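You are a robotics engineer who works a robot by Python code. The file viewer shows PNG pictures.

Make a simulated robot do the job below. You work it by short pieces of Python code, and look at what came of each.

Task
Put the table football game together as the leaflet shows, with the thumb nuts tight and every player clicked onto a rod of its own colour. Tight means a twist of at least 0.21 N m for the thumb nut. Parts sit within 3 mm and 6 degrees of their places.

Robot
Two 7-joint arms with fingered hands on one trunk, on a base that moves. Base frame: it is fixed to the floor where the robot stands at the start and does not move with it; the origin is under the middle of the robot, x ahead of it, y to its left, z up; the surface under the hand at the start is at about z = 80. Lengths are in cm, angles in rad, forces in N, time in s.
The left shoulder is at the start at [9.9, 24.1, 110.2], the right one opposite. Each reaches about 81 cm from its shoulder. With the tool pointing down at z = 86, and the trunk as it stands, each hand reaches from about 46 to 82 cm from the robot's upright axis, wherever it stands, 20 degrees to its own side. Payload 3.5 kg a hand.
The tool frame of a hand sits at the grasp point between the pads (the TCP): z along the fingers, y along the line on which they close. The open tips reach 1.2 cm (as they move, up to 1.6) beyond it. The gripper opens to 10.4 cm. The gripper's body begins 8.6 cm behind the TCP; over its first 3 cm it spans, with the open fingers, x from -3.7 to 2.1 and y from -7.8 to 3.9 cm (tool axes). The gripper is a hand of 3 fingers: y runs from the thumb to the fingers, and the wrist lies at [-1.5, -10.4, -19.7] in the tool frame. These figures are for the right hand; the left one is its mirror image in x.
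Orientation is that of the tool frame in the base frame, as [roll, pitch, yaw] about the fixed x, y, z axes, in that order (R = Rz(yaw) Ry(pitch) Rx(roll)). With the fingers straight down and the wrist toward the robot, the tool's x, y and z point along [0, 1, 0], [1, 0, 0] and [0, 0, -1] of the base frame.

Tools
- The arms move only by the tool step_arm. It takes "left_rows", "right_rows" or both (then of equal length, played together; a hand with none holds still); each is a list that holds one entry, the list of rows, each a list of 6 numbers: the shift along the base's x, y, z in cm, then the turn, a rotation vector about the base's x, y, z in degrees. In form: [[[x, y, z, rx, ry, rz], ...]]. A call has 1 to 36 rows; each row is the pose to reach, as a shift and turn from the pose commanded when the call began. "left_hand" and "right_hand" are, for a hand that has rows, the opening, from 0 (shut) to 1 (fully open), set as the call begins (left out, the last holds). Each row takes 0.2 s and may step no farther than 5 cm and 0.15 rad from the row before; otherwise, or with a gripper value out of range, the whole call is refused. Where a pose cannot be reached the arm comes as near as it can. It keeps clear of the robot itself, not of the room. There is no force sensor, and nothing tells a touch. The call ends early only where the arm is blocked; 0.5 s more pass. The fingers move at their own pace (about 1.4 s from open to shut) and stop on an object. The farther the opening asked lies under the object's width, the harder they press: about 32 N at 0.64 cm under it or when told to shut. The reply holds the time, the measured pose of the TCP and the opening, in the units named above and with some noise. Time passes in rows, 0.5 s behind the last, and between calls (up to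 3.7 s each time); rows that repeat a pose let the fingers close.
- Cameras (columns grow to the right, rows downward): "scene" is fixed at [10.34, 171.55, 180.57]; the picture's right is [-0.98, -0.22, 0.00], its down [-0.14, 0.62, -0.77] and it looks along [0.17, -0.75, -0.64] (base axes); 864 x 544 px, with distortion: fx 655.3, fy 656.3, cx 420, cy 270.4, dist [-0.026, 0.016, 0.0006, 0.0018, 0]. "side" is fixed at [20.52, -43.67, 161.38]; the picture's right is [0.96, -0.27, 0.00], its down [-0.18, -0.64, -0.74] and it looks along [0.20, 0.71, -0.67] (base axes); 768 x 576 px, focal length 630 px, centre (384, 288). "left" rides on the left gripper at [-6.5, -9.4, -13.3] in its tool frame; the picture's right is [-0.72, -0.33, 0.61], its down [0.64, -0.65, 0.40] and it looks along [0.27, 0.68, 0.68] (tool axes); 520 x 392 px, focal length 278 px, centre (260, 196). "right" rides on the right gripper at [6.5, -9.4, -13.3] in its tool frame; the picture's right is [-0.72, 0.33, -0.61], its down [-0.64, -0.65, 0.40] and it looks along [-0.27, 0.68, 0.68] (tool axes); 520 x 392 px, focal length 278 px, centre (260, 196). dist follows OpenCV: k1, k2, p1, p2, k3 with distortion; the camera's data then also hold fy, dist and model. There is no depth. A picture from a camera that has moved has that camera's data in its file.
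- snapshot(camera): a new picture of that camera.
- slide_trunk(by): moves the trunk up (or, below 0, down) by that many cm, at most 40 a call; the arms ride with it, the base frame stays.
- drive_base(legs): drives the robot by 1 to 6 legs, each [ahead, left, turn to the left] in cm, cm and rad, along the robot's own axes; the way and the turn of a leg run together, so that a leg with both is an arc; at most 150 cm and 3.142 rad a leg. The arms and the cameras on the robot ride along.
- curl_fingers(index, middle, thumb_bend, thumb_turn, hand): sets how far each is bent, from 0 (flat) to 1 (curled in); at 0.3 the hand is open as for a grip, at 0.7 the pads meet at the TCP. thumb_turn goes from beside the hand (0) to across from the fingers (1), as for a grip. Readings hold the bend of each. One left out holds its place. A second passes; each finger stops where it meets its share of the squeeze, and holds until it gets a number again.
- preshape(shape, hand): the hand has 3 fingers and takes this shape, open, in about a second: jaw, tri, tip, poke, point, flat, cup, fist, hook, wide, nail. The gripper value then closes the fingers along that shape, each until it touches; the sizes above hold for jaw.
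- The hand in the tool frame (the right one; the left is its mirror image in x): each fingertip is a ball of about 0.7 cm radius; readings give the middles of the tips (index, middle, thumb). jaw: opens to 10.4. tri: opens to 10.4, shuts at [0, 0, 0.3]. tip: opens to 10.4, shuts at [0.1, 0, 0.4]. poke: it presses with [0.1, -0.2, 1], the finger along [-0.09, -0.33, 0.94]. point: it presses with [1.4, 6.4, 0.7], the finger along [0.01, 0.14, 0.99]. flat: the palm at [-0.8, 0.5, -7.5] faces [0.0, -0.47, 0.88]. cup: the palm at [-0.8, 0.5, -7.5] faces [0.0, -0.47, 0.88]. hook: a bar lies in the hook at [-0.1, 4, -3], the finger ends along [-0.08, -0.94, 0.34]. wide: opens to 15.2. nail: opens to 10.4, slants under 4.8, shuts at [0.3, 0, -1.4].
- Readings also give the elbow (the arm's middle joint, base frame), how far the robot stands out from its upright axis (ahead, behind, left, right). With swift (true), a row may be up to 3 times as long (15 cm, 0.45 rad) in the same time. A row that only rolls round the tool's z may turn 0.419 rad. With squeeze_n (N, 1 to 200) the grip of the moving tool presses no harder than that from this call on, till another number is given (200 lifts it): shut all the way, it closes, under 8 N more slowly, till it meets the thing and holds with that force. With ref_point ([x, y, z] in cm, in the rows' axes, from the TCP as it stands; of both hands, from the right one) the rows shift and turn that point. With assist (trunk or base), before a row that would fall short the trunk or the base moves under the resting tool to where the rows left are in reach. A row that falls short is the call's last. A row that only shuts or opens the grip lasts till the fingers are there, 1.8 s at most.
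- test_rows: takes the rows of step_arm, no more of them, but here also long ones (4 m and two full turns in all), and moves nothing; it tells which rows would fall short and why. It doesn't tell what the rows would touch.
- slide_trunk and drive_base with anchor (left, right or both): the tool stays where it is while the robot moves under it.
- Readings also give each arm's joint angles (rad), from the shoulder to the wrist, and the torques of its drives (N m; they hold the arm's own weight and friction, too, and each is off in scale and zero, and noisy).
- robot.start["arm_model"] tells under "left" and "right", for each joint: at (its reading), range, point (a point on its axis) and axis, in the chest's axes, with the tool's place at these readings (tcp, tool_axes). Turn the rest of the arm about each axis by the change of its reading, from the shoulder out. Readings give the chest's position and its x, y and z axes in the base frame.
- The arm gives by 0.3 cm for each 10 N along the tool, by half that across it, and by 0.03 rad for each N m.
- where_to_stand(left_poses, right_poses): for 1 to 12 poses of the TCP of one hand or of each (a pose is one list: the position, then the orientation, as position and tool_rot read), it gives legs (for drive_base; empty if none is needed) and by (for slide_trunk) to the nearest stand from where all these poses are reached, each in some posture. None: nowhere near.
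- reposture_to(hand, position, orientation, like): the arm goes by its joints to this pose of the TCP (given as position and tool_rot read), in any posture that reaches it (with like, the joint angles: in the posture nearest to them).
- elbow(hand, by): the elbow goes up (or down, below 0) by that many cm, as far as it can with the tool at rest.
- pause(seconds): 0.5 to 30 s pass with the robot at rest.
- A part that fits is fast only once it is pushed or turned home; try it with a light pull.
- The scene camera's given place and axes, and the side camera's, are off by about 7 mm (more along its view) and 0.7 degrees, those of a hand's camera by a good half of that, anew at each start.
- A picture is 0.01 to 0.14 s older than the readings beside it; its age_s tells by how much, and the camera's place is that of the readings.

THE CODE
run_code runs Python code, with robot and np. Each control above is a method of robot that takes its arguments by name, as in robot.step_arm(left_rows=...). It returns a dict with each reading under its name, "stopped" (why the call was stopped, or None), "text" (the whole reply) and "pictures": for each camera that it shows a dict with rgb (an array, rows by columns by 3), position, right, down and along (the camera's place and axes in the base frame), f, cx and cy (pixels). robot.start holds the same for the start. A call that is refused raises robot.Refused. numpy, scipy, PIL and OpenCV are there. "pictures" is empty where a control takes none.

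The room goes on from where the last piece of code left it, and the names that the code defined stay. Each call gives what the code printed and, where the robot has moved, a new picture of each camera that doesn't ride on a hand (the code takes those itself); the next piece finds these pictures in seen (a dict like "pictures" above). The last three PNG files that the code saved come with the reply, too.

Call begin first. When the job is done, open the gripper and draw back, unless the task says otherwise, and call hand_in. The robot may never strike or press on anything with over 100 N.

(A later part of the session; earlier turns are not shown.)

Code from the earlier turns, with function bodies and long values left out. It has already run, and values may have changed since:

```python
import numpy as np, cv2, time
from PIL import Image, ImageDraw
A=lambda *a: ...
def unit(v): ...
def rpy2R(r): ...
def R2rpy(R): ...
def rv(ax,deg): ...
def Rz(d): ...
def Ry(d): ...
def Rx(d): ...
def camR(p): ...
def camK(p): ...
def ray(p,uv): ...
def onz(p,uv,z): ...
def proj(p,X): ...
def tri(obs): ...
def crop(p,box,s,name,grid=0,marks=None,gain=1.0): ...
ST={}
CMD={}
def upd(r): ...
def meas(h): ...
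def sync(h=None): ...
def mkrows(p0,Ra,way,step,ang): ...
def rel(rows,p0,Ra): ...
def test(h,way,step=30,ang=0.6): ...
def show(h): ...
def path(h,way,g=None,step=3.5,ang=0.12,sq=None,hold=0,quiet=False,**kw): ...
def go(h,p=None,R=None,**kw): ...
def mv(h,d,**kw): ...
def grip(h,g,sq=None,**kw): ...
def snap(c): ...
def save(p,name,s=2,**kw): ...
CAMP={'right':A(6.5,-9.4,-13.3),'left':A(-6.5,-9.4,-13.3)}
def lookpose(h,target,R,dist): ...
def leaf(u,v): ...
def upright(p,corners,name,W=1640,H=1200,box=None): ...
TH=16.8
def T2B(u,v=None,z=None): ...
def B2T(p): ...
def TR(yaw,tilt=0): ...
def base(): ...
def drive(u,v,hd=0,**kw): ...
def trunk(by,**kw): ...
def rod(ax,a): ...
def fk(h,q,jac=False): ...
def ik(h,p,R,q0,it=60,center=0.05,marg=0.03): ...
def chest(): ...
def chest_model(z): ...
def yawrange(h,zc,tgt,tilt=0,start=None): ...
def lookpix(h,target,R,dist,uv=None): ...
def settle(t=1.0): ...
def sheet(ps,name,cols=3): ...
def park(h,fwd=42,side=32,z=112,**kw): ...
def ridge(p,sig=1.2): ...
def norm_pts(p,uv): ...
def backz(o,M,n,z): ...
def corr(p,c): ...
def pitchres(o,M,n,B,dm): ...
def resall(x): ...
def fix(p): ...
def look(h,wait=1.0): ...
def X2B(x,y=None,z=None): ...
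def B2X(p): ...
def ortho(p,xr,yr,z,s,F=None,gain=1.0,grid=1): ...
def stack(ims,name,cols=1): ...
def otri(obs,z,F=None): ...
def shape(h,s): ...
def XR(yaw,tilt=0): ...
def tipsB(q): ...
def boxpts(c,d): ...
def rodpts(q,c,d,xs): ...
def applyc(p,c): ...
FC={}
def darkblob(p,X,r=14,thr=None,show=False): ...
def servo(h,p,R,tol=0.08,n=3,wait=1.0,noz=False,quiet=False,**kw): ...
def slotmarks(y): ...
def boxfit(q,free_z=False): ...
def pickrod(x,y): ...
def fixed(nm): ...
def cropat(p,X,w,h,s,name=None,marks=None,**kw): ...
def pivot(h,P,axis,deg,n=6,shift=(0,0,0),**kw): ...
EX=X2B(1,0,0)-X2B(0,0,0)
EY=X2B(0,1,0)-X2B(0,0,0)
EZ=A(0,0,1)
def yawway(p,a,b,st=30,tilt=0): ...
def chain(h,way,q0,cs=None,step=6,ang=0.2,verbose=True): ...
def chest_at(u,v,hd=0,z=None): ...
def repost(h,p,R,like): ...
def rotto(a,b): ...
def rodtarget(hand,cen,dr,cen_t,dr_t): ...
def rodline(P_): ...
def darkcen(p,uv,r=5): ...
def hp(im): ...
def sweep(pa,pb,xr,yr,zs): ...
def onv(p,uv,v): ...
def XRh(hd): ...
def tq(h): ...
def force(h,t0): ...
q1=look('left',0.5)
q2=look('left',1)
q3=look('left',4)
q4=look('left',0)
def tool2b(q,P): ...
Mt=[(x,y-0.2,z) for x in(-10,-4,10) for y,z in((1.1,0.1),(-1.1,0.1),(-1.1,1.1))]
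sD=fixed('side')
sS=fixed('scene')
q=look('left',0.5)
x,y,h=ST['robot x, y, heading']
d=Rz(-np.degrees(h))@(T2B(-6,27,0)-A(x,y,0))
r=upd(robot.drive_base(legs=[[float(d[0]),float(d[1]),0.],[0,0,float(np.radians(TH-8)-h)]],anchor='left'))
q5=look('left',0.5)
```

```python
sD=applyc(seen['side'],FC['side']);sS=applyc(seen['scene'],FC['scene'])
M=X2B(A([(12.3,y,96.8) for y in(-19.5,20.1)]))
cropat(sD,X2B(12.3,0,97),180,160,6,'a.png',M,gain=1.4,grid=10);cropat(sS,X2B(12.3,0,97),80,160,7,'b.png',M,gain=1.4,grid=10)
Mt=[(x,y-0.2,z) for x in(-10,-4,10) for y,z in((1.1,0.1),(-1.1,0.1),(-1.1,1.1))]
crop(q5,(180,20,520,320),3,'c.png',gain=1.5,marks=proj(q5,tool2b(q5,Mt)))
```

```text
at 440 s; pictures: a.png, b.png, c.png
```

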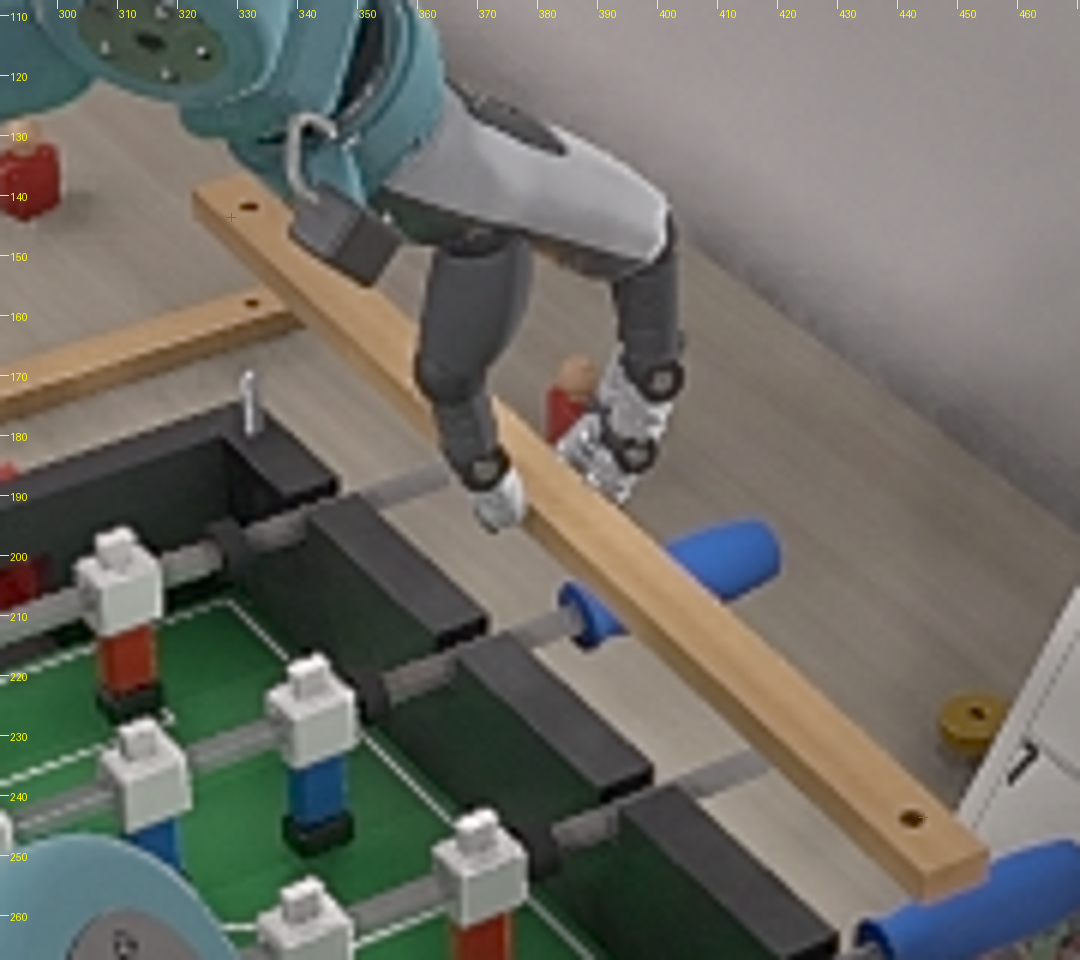

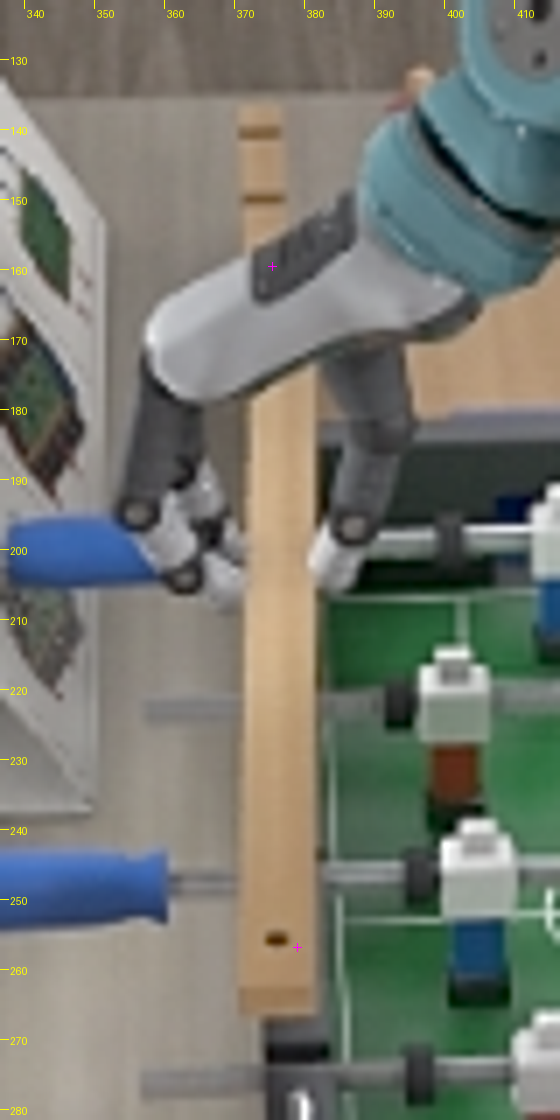

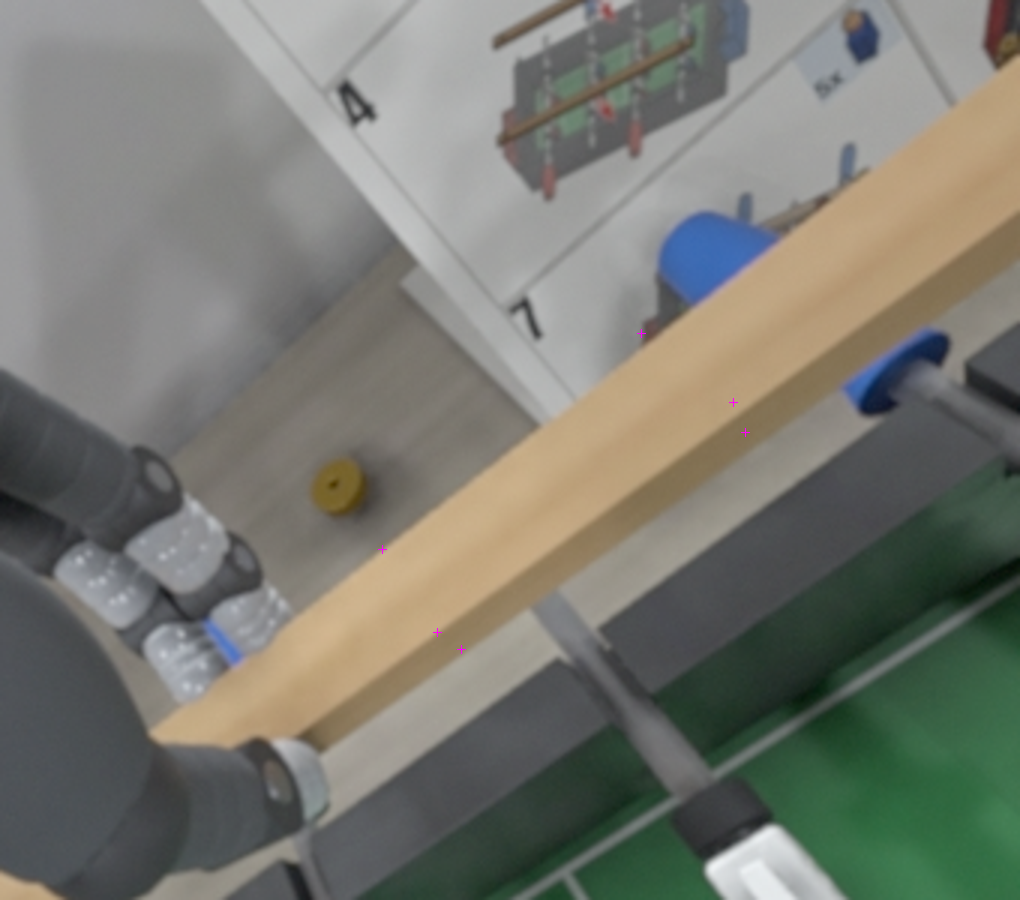

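```python
hl=B2X(tri([(sS,darkcen(sS,(376,255.6),3)),(sD,darkcen(sD,(331.9,141.7),3))])[0]);print(hl)
o,d=ray(sD,darkcen(sD,(442.3,243.8),3));ts=np.linspace(60,120,6001);Ps=B2X(o+ts[:,None]*d);hr=Ps[np.argmin(np.abs(np.linalg.norm(Ps-hl,axis=1)-39.67)+(Ps[:,2]<90)*9)];print(hr)
SY=19.83;SX=12.35
pt,Rt=rodtarget(q5['hand'],X2B((hl+hr)/2),X2B(hl)-X2B(hr),X2B(SX,0,93.4),EY+0.02*EZ)
CMD['left']=q5['hand'];go('left',pt,Rt,step=1)
Rv=XR(5,10);pv=lookpix('right',X2B(SX,-SY,91),Rv,21,(150,150));print(B2X(pv),B2X(pv+Rv@CAMP['right']))
t=test('right',[(pv+A(0,0,6),Rv),(pv,Rv)]);print(t)
if 'every' in t:
    path('right',[(pv+A(0,0,6),Rv),(pv,Rv)],g=0.3)
    q=look('right');sS=fixed('scene');sD=fixed('side')
    M=X2B(A([(SX,y,z) for y in(-SY,SY) for z in(88.47,90.95,93.4+y*.02)]))
    save(q,'a.png',2.5,marks=proj(q,M),gain=1.4,grid=20)
    stack([cropat(sD,X2B(SX,-SY,91),50,50,10,None,M,gain=1.4,grid=10),cropat(sD,X2B(SX,SY,91),50,50,10,None,M,gain=1.4,grid=10),cropat(sS,X2B(SX,SY,91),50,50,10,None,M,gain=1.4,grid=10)],'b.png',3)
```

```text
[12.9  20.01 97.05]
[ 11.78 -19.65  97.08]
left p [46.56 52.8  93.25] err [ 0.09  0.02 -0.01] rerr [-0.04 -0.01 -0.06] w 1.65 q [1.415, 0.518, -1.026, 1.588, 0.682, -1.595, 0.965]
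[  9.26 -28.97  93.57] [ -2.83 -23.51 105.04]
every row is in reach
right fingertips at the last pose, as now bent (base frame): [[53.5, 25.7, 93.6], [54.2, 24.0, 93.6], [49.5, 23.1, 92.9]]
right p [51.59 23.86 93.57] err [-0.07 -0.11 -0.  ] rerr [-0.18 -0.01  0.03] w 3.04 q [1.459, 0.567, -1.183, 1.693, 0.723, -1.25, 0.859]
at 445 s; pictures: scene, side, a.png, b.png
```

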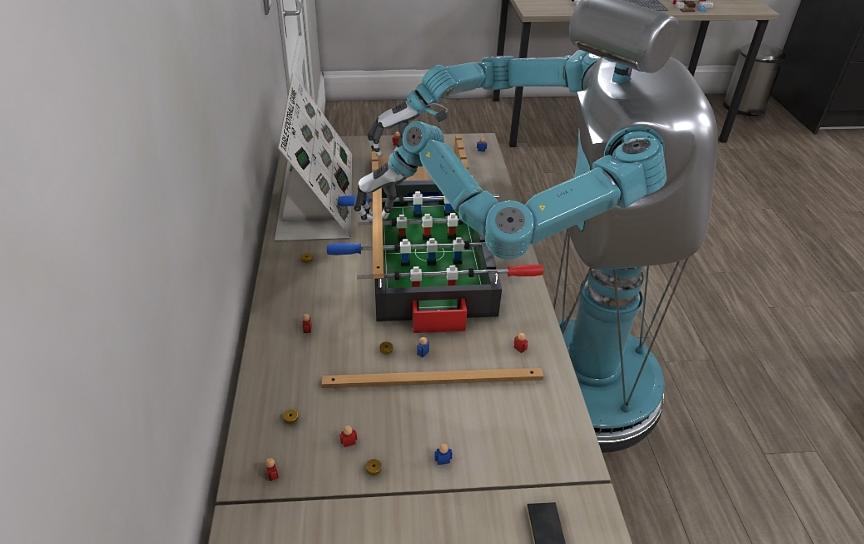

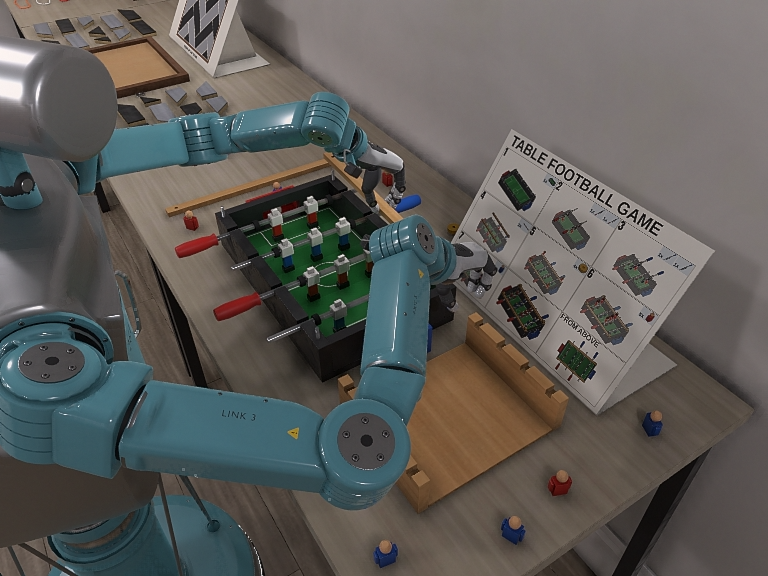

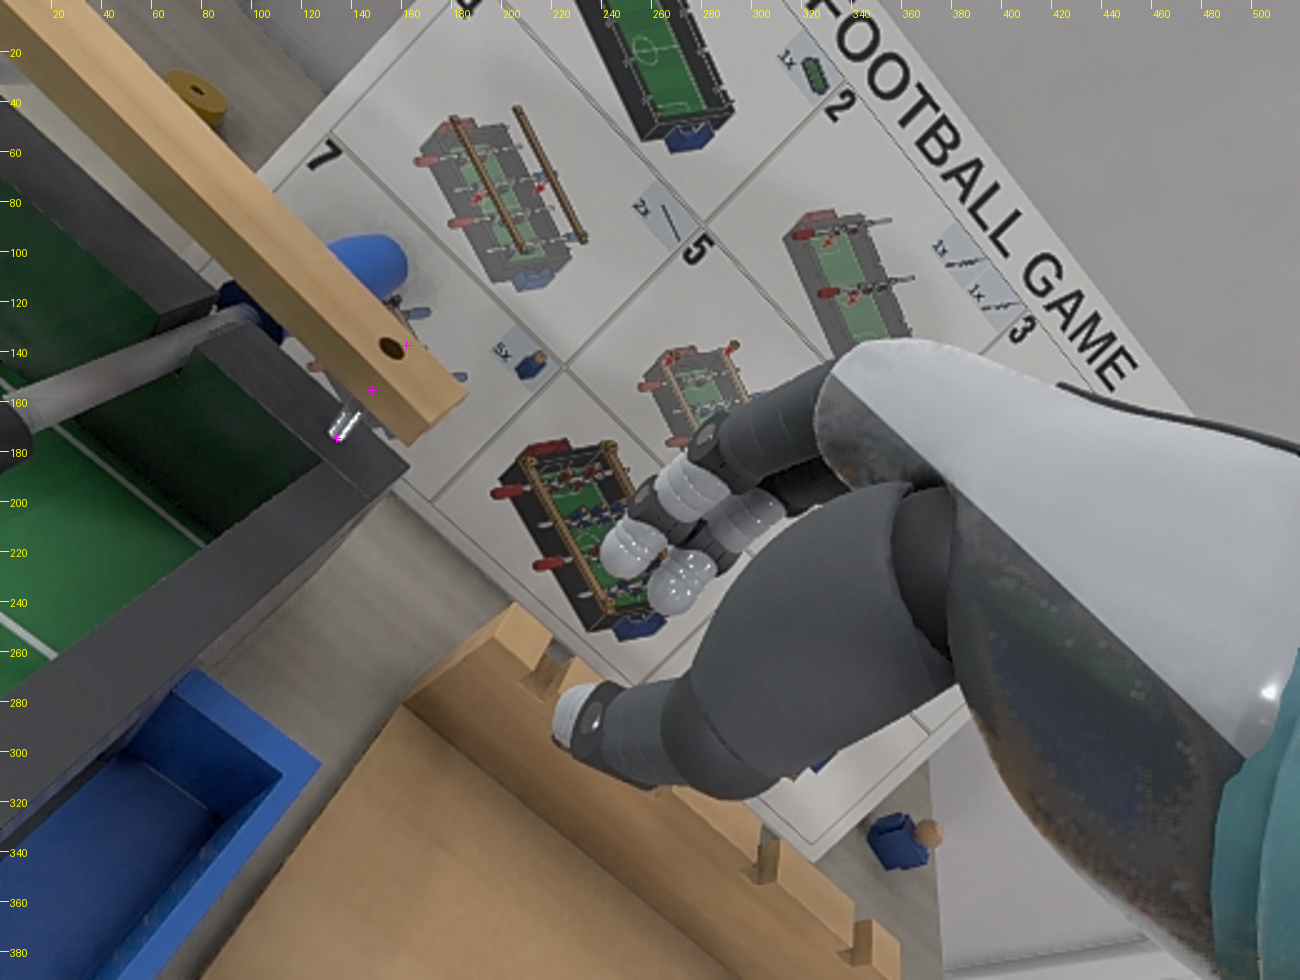

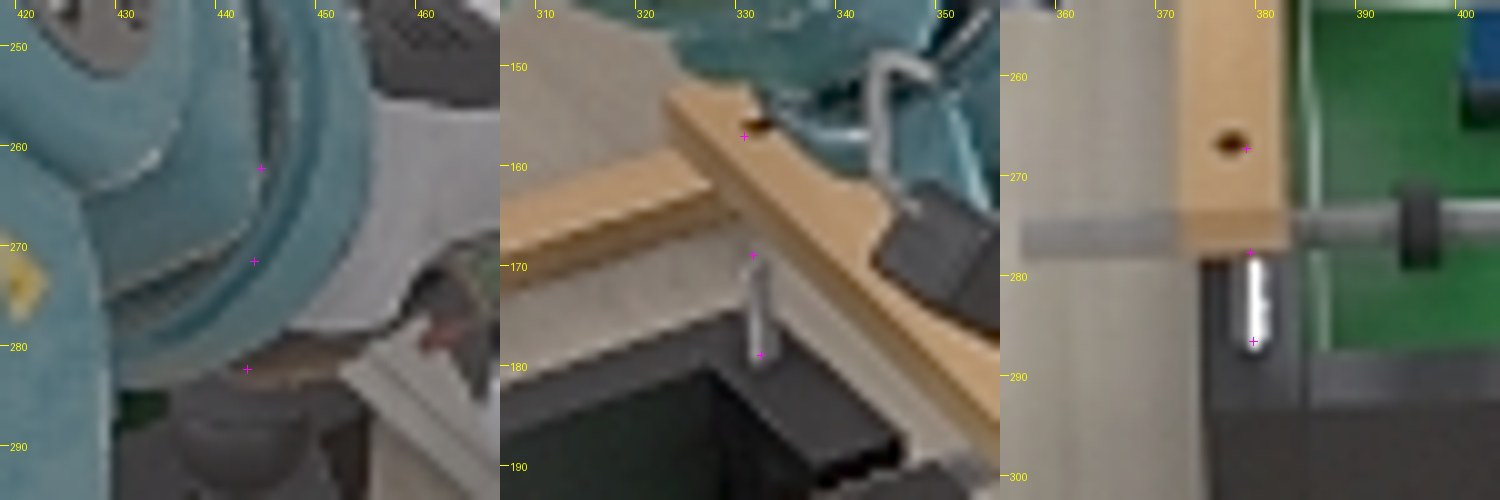

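```python
def gridlines(im,xr,yr,s,xs,ys,col=(255,0,255)):
    d=ImageDraw.Draw(im)
    for x in xs:
        r=(xr[1]-x)*s
        for c in range(0,im.size[0],12): d.line([(c,r),(c+4,r)],fill=col)
    for y in ys:
        c=(yr[1]-y)*s
        for r in range(0,im.size[1],12): d.line([(c,r),(c,r+4)],fill=col)
    return im
def corner_view(q,sx,sy,z,s=90,gain=1.6):
    xr=(sx*SX-2.5,sx*SX+2.5);yr=(sy*SY-3,sy*SY+3)
    return gridlines(ortho(q,xr,yr,z,s,gain=gain,grid=.5),xr,yr,s,[sx*SX-1.1,sx*SX,sx*SX+1.1],[sy*SY,sy*22])
qv1=q
Rv2=XR(75,8);pv2=lookpix('right',X2B(SX,-SY,91),Rv2,24,(170,160));print(B2X(pv2),B2X(pv2+Rv2@CAMP['right']))
way=[(pv+A(0,0,3)-3*EY,None),(pv2+A(0,0,1),Rv2),(pv2,Rv2)]
t=test('right',way);print(t)
stack([corner_view(qv1,1,-1,88.47),corner_view(qv1,1,-1,93.0)],'a.png',2)
```

```text
[ 18.01 -27.86  95.58] [  8.85 -36.96 107.45]
right hand would fall short: row 4, 5 (row 4: the arm is stretched; short by 2.1 cm and 0.262 rad; no clear posture reaches the last pose from here; it does with the base 10.0 cm ahead and 0.0 to the left; it does with the tool turned by [0.017, -0.524, -0.07] rad about the base axes; with assist the robot looks for a place from which the rows are in reach)
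right fingertips at the last pose, as now bent (base frame): [[58.8, 29.9, 95.6], [60.6, 29.9, 95.6], [59.8, 25.2, 95.0]]
at 445 s; pictures: scene, side, a.png
```

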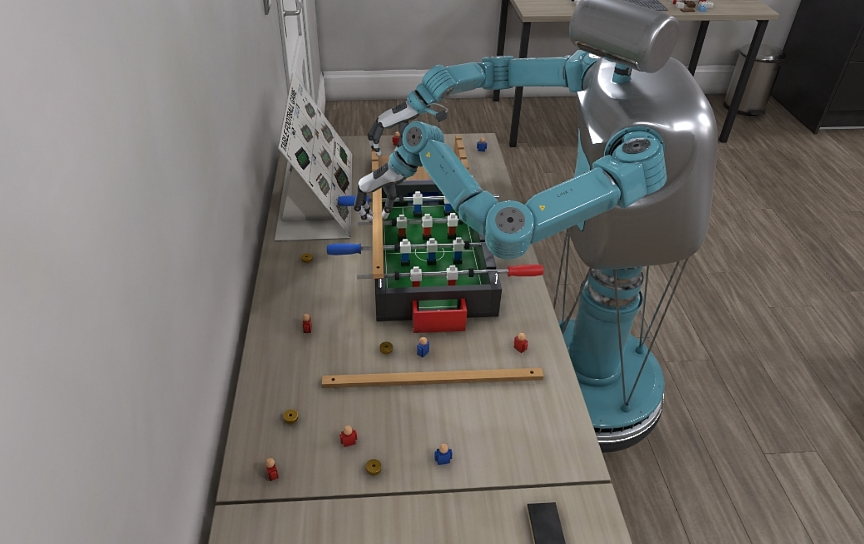

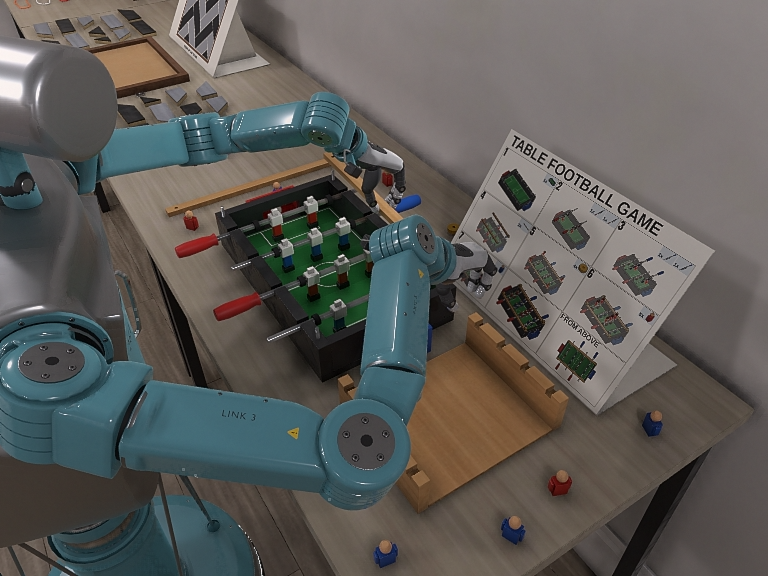

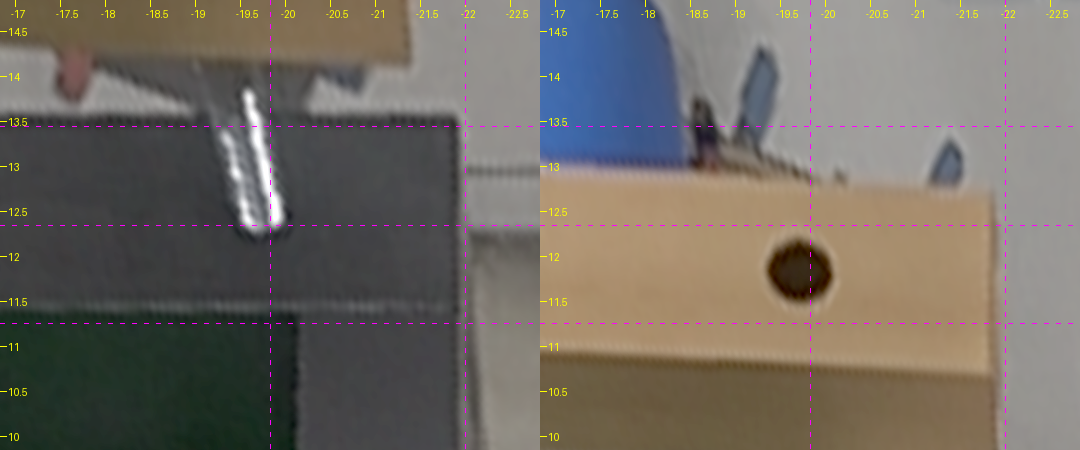

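```python
print(B2X(tri([(sS,(377.5,266.7)),(sD,(332.3,155.9))])[0]),B2X(tri([(sS,(379.8,278)),(sD,(332,169.4))])[0]),B2X(tri([(sS,(380,286.8)),(sD,(332.5,179))])[0]))
Rv2=XR(55,0);pv2=lookpix('right',X2B(SX,-SY,91),Rv2,23,(200,160));print(B2X(pv2),B2X(pv2+Rv2@CAMP['right']))
way=[(pv+A(0,0,2)-2*EY,None),(pv2,Rv2)]
t=test('right',way);print(t)
if 'every' in t:
    path('right',way);qv2=look('right');sS=fixed('scene');print(B2X(look('left',0)['hand'][0]),ST['left_fingertips'])
    save(qv2,'a.png',2.5,marks=proj(qv2,M),gain=1.4,grid=20);stack([corner_view(qv2,1,-1,88.47),corner_view(qv2,1,-1,92.5)],'b.png',2)
    cropat(sS,X2B(SX,SY,91),50,50,10,'c.png',M,gain=1.4,grid=10)
```

```text
[12.68 19.84 93.99] [12.32 19.8  90.88] [12.33 19.88 88.48]
[ 13.58 -28.18  94.64] [  2.86 -32.15 107.94]
every row is in reach
right fingertips at the last pose, as now bent (base frame): [[55.5, 28.4, 94.3], [57.2, 27.9, 94.3], [54.9, 23.7, 94.4]]
right p [55.58 25.86 94.58] err [ 0.   -0.1  -0.06] rerr [-0.04 -0.23  0.05] w 3.04 q [1.628, 0.251, -1.061, 0.768, 1.517, -1.271, -0.675]
[12.53  0.1  93.3 ] [[-0.89, 1.28, 0.39], [0.83, 1.51, 0.38], [-0.08, -1.8, 0.27]]
at 449 s; pictures: scene, side, a.png, b.png, c.png
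```

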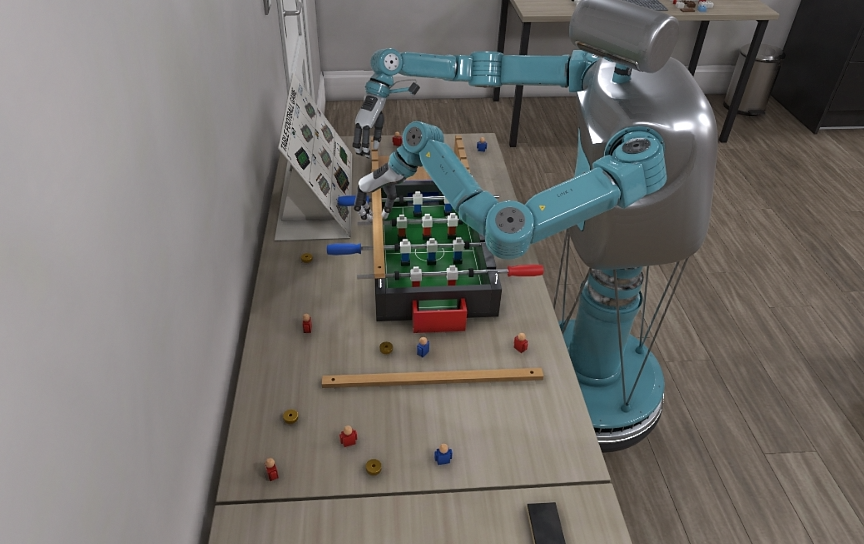

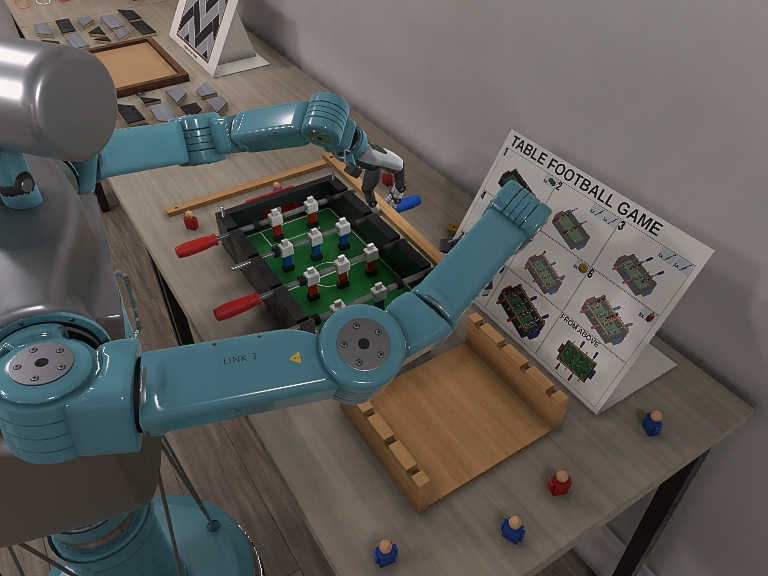

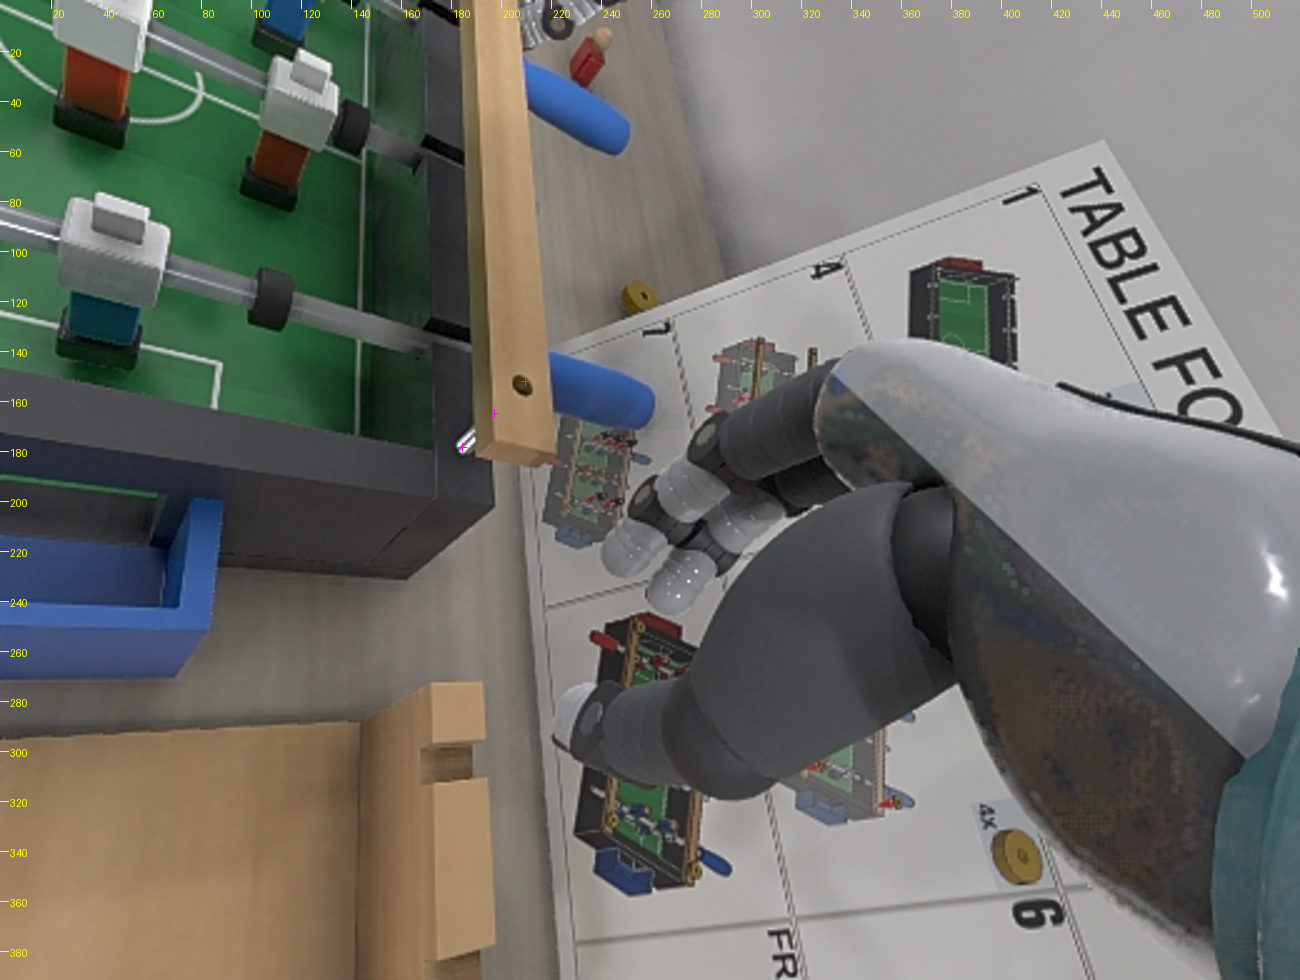

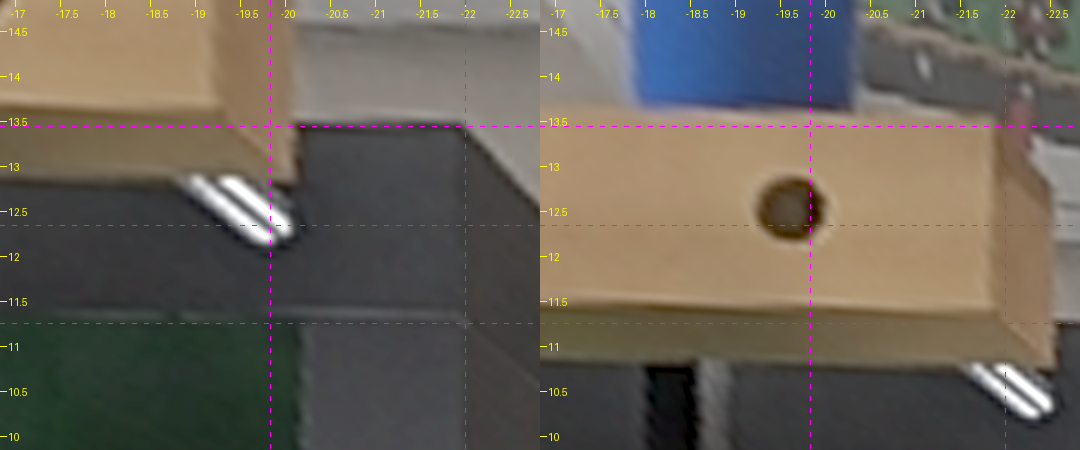

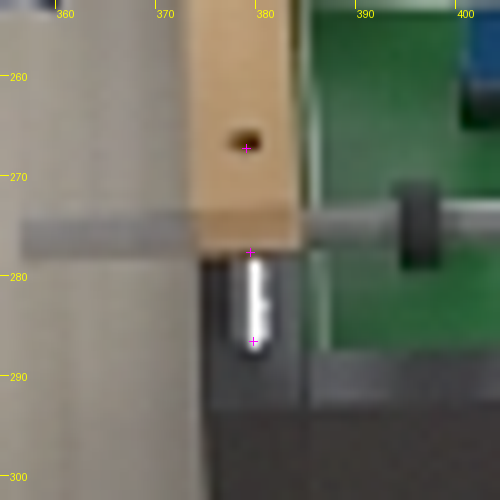

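```python
t0=tq('left')
mv('left',(0,0,-1.25),step=0.35)
ql=look('left',0.5);print(force('left',t0),ql['tips'].ravel())
qv2=look('right',0);sS=fixed('scene');sD=fixed('side')
def endviews(q,sx,sy,zs,name='a.png'):
    stack([cropat(q,X2B(sx*SX,sy*SY,91),70,60,7.5,None,gain=1.4)]+[corner_view(q,sx,sy,z) for z in zs],name,3)
endviews(qv2,1,-1,(91.45,91.95))
M=X2B(A([(SX,y,z) for y in(-SY,SY) for z in(88.47,90.95,91.95,92.95)]))
stack([cropat(sD,X2B(SX,SY,91),50,50,10,None,M,gain=1.4,grid=10),cropat(sS,X2B(SX,SY,91),50,50,10,None,M,gain=1.4,grid=10)],'b.png',2)
```

```text
left p [46.63 52.75 92.15] err [ 0.16 -0.03  0.14] rerr [-0.04 -0.01 -0.06] w 1.65 q [1.395, 0.518, -1.031, 1.583, 0.667, -1.573, 0.969]
[ 0.22 -0.4  -0.  ] [-0.89  1.28  0.39  0.83  1.51  0.38 -0.08 -1.8   0.27]
at 451 s; pictures: scene, side, a.png, b.png
```

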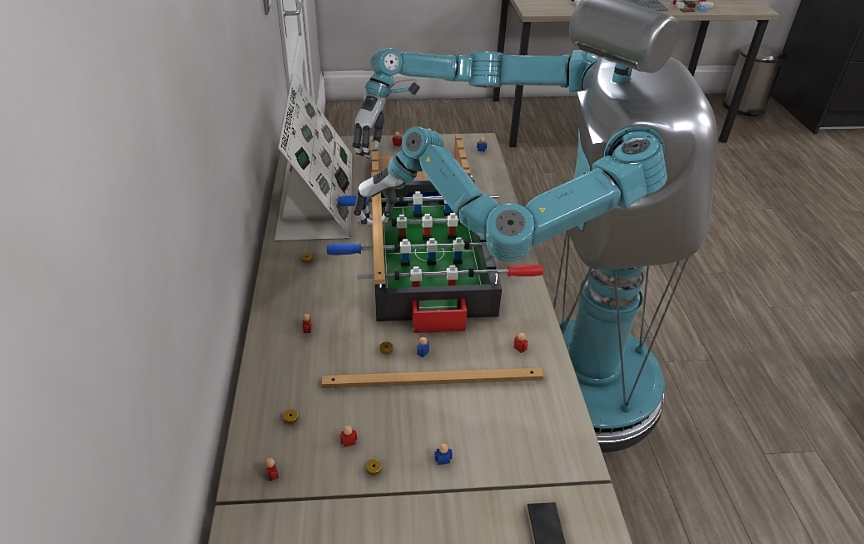

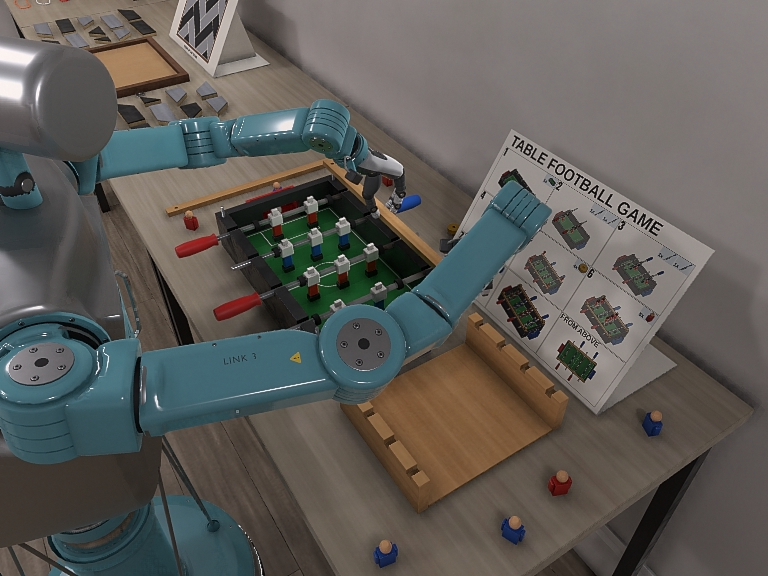

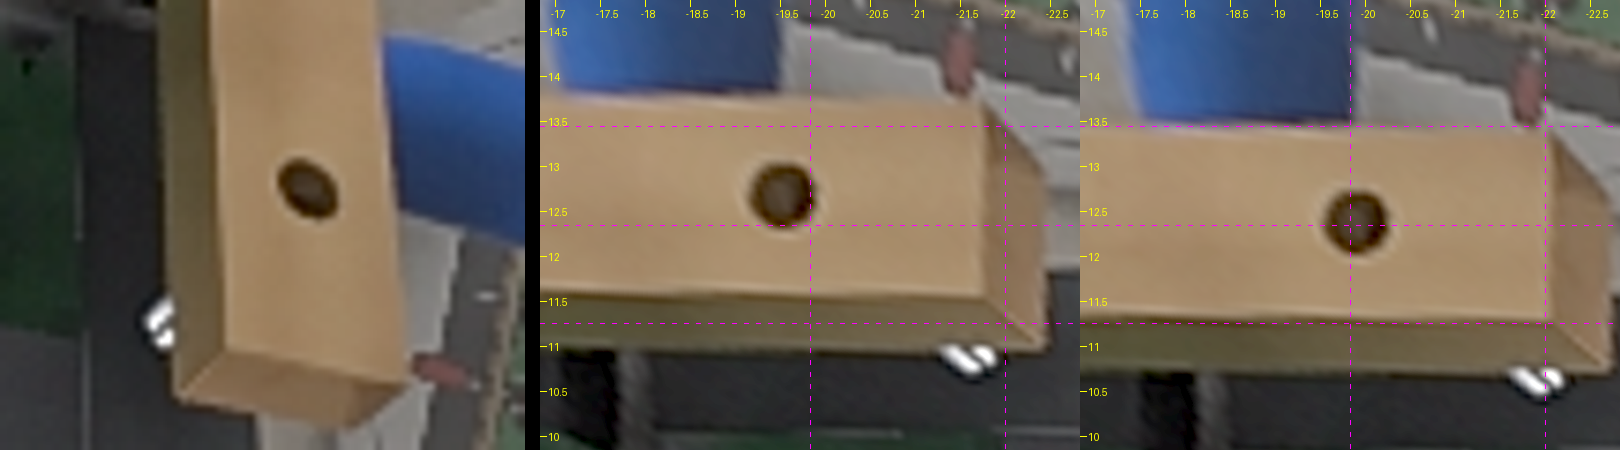

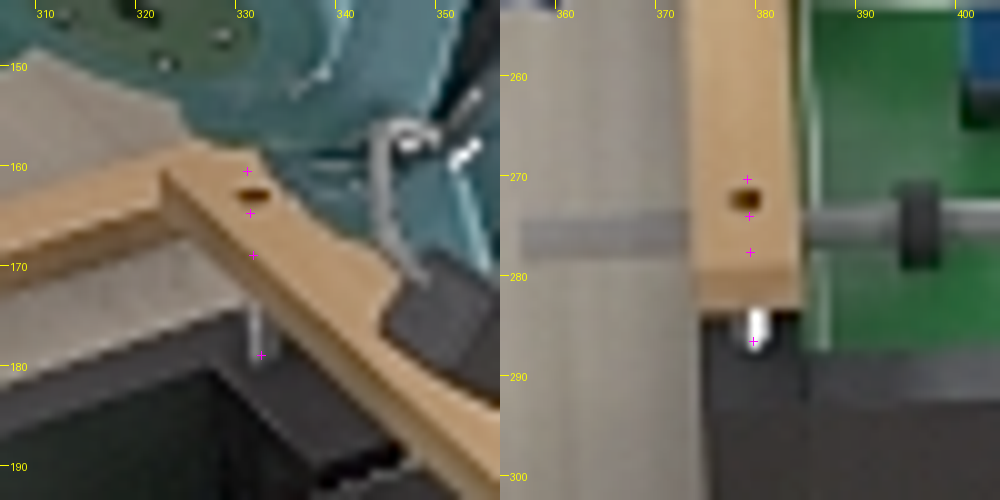

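```python
def railcheck(zs=(91.45,91.95)):
    global qv2,sS,sD
    ql=look('left',0.5);print('F',force('left',t0),B2X(ql['hand'][0]),ql['tips'].ravel())
    qv2=look('right',0);sS=fixed('scene');sD=fixed('side')
    endviews(qv2,1,-1,zs)
    stack([cropat(sD,X2B(SX,SY,91),50,50,10,None,M,gain=1.4,grid=10),cropat(sS,X2B(SX,SY,91),50,50,10,None,M,gain=1.4,grid=10)],'b.png',2)
pivot('left',CMD['left'][0],EX,0.8,n=3,shift=0.12*EY-0.05*EX-0.1*EZ)
railcheck()
```

```text
left p [46.45 52.82 91.97] err [ 0.06 -0.06  0.06] rerr [-0.08 -0.06 -0.12] w 1.65 q [1.395, 0.518, -1.037, 1.588, 0.66, -1.58, 0.969]
F [ 0.98 -2.72 -0.27] [12.44  0.08 91.97] [-0.89  1.28  0.39  0.86  1.4   0.45 -0.08 -1.8   0.27]
at 452 s; pictures: scene, side, a.png, b.png
```

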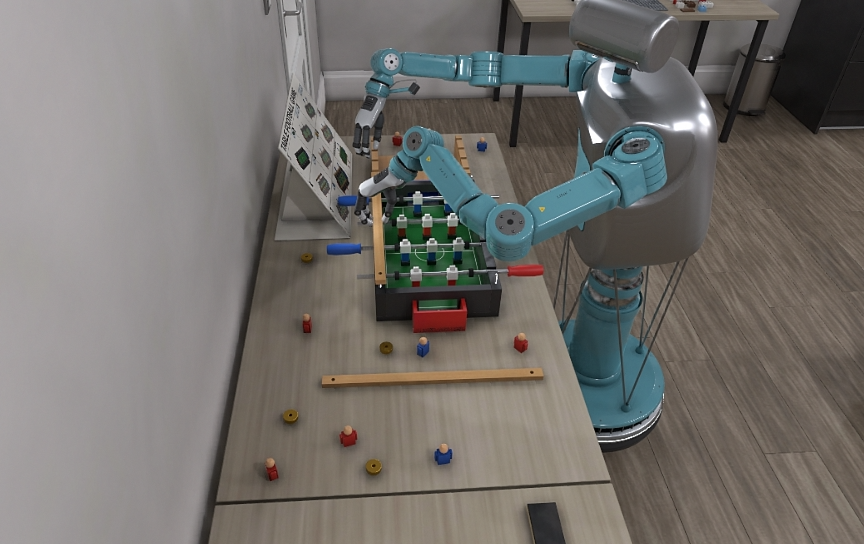

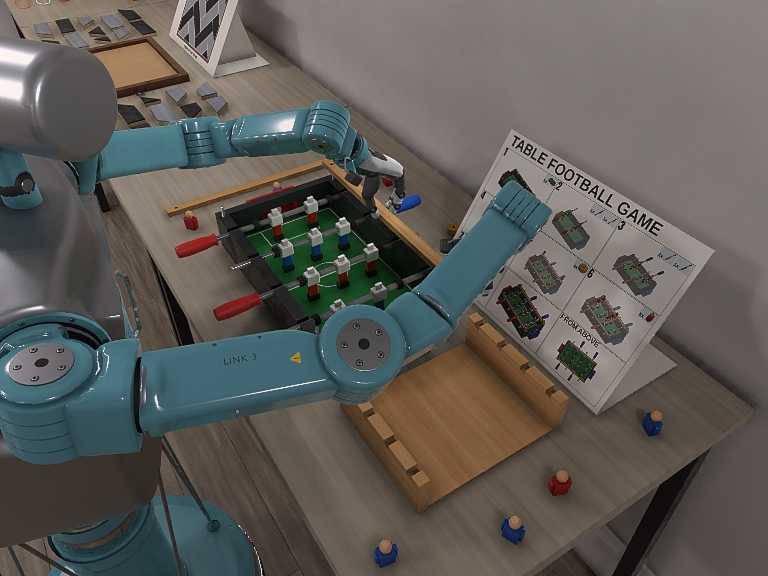

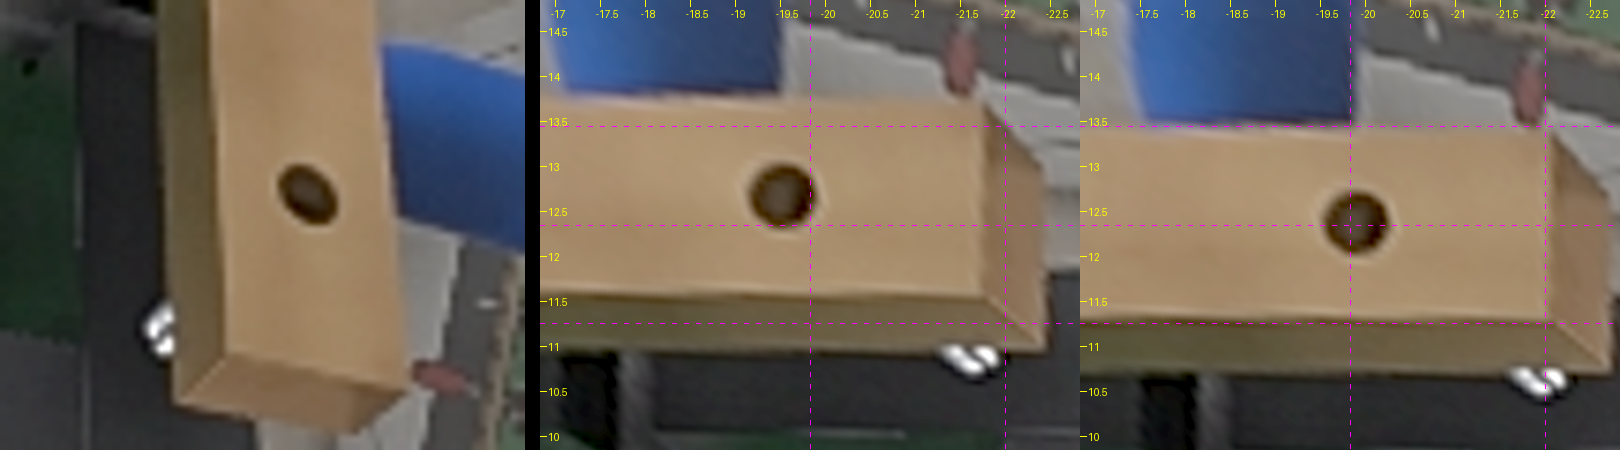

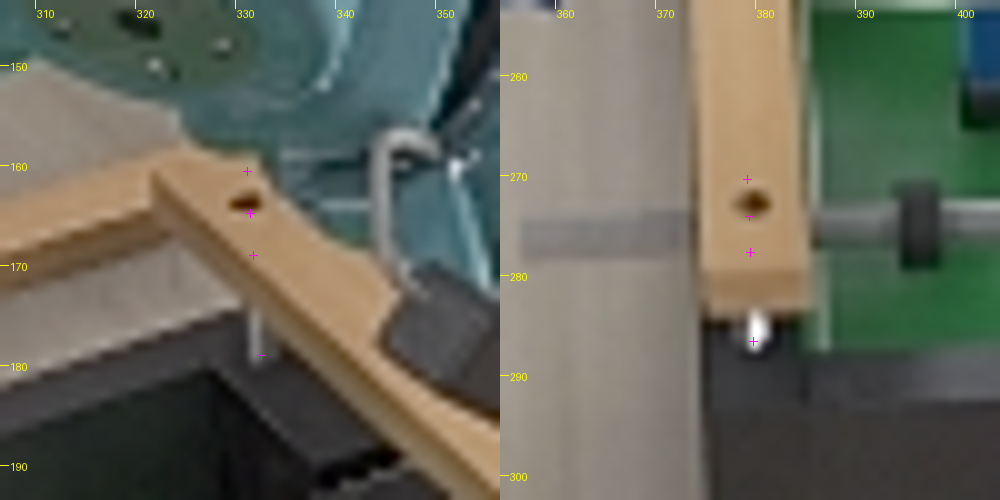

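```python
mv('left',-0.1*EY,quiet=True)
mv('left',(0,0,-0.5),step=0.2)
railcheck((91.0,91.45))
```

```text
left p [46.48 52.91 91.36] err [ 0.06  0.12 -0.05] rerr [ 0.1  -0.07 -0.12] w 1.65 q [1.382, 0.518, -1.042, 1.588, 0.649, -1.571, 0.972]
F [ 0.79 -2.2   0.32] [12.51  0.15 91.37] [-0.89  1.28  0.39  0.79  1.48  0.45 -0.08 -1.8   0.27]
at 454 s; pictures: scene, side, a.png, b.png
```

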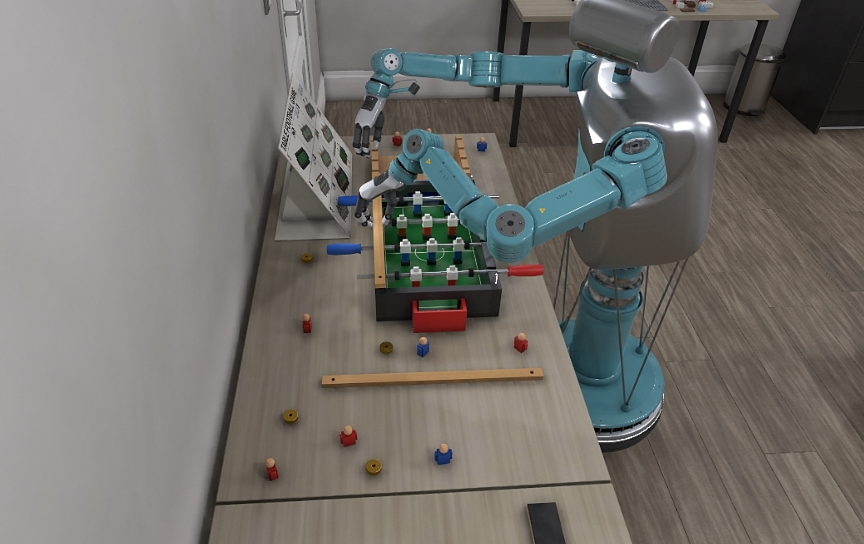

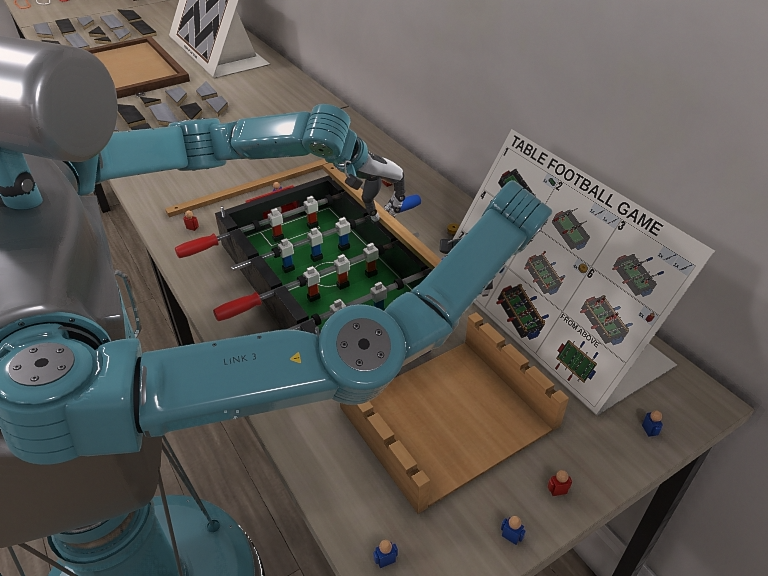

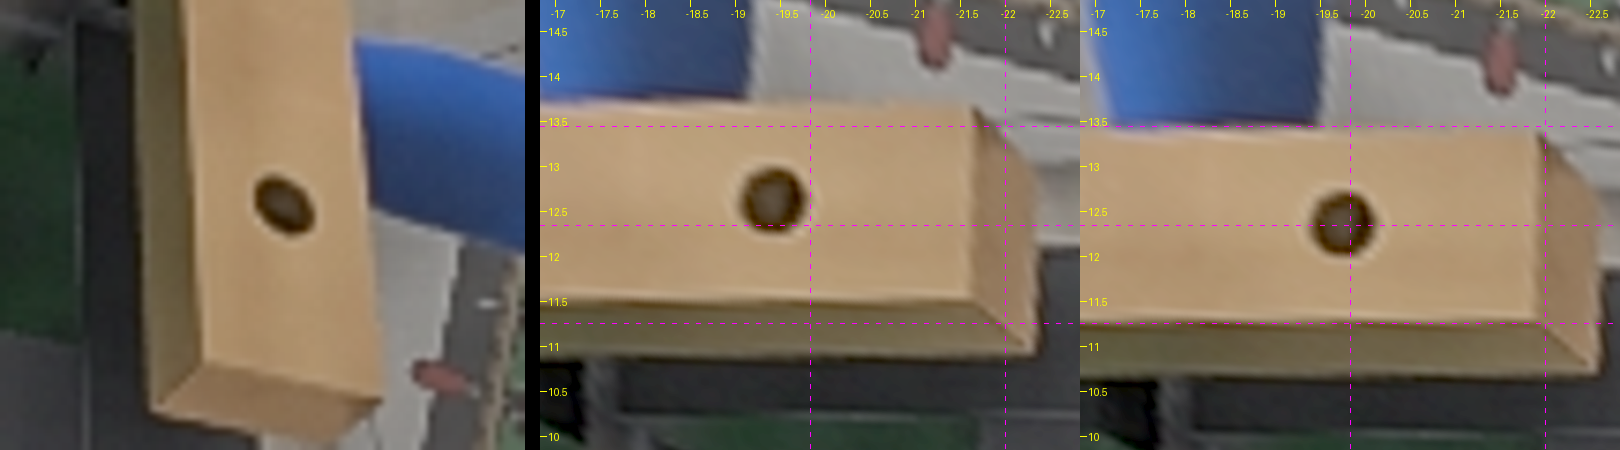

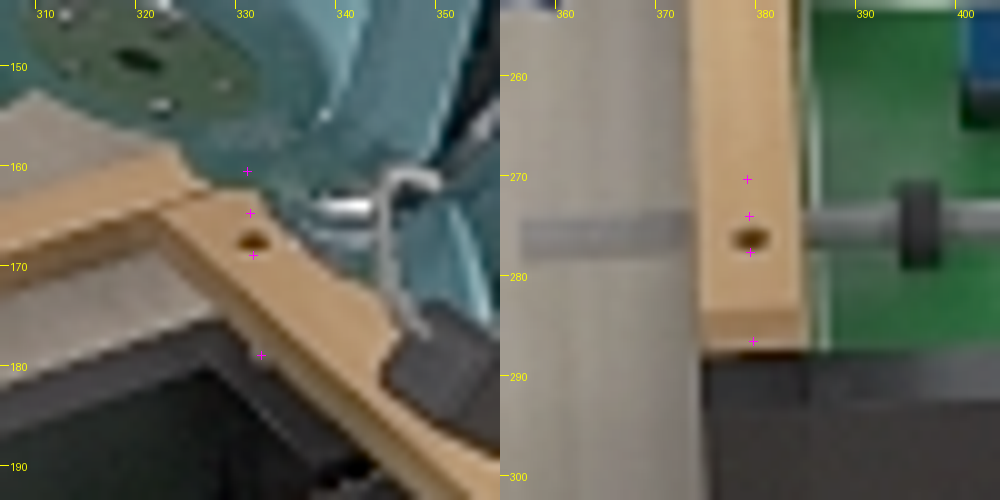

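```python
pivot('left',CMD['left'][0],EX,-0.8,n=2,shift=-0.08*EY,quiet=True)
for i in range(8):
    mv('left',(0,0,-0.3),quiet=True);F=force('left',t0);print(B2X(meas('left')[0]),F)
    if F[2]>3: break
railcheck((89.47,90))
```

```text
[12.49  0.02 91.09] [-0.18 -0.08  0.48]
[12.65  0.03 90.75] [-0.39 -0.01  0.62]
[12.58  0.05 90.57] [-0.65 -0.09  0.54]
[12.4   0.03 90.35] [-0.01  0.25  0.67]
[12.53  0.09 89.94] [-0.31  0.1   0.31]
[12.49  0.1  89.66] [0.58 0.06 0.13]
[12.35  0.11 89.64] [-0.74  0.44  4.12]
F [-0.4   0.32  4.18] [12.45  0.06 89.64] [-0.89  1.28  0.39  0.74  1.44  0.29  0.03 -1.78  0.36]
at 460 s; pictures: scene, side, a.png, b.png
```

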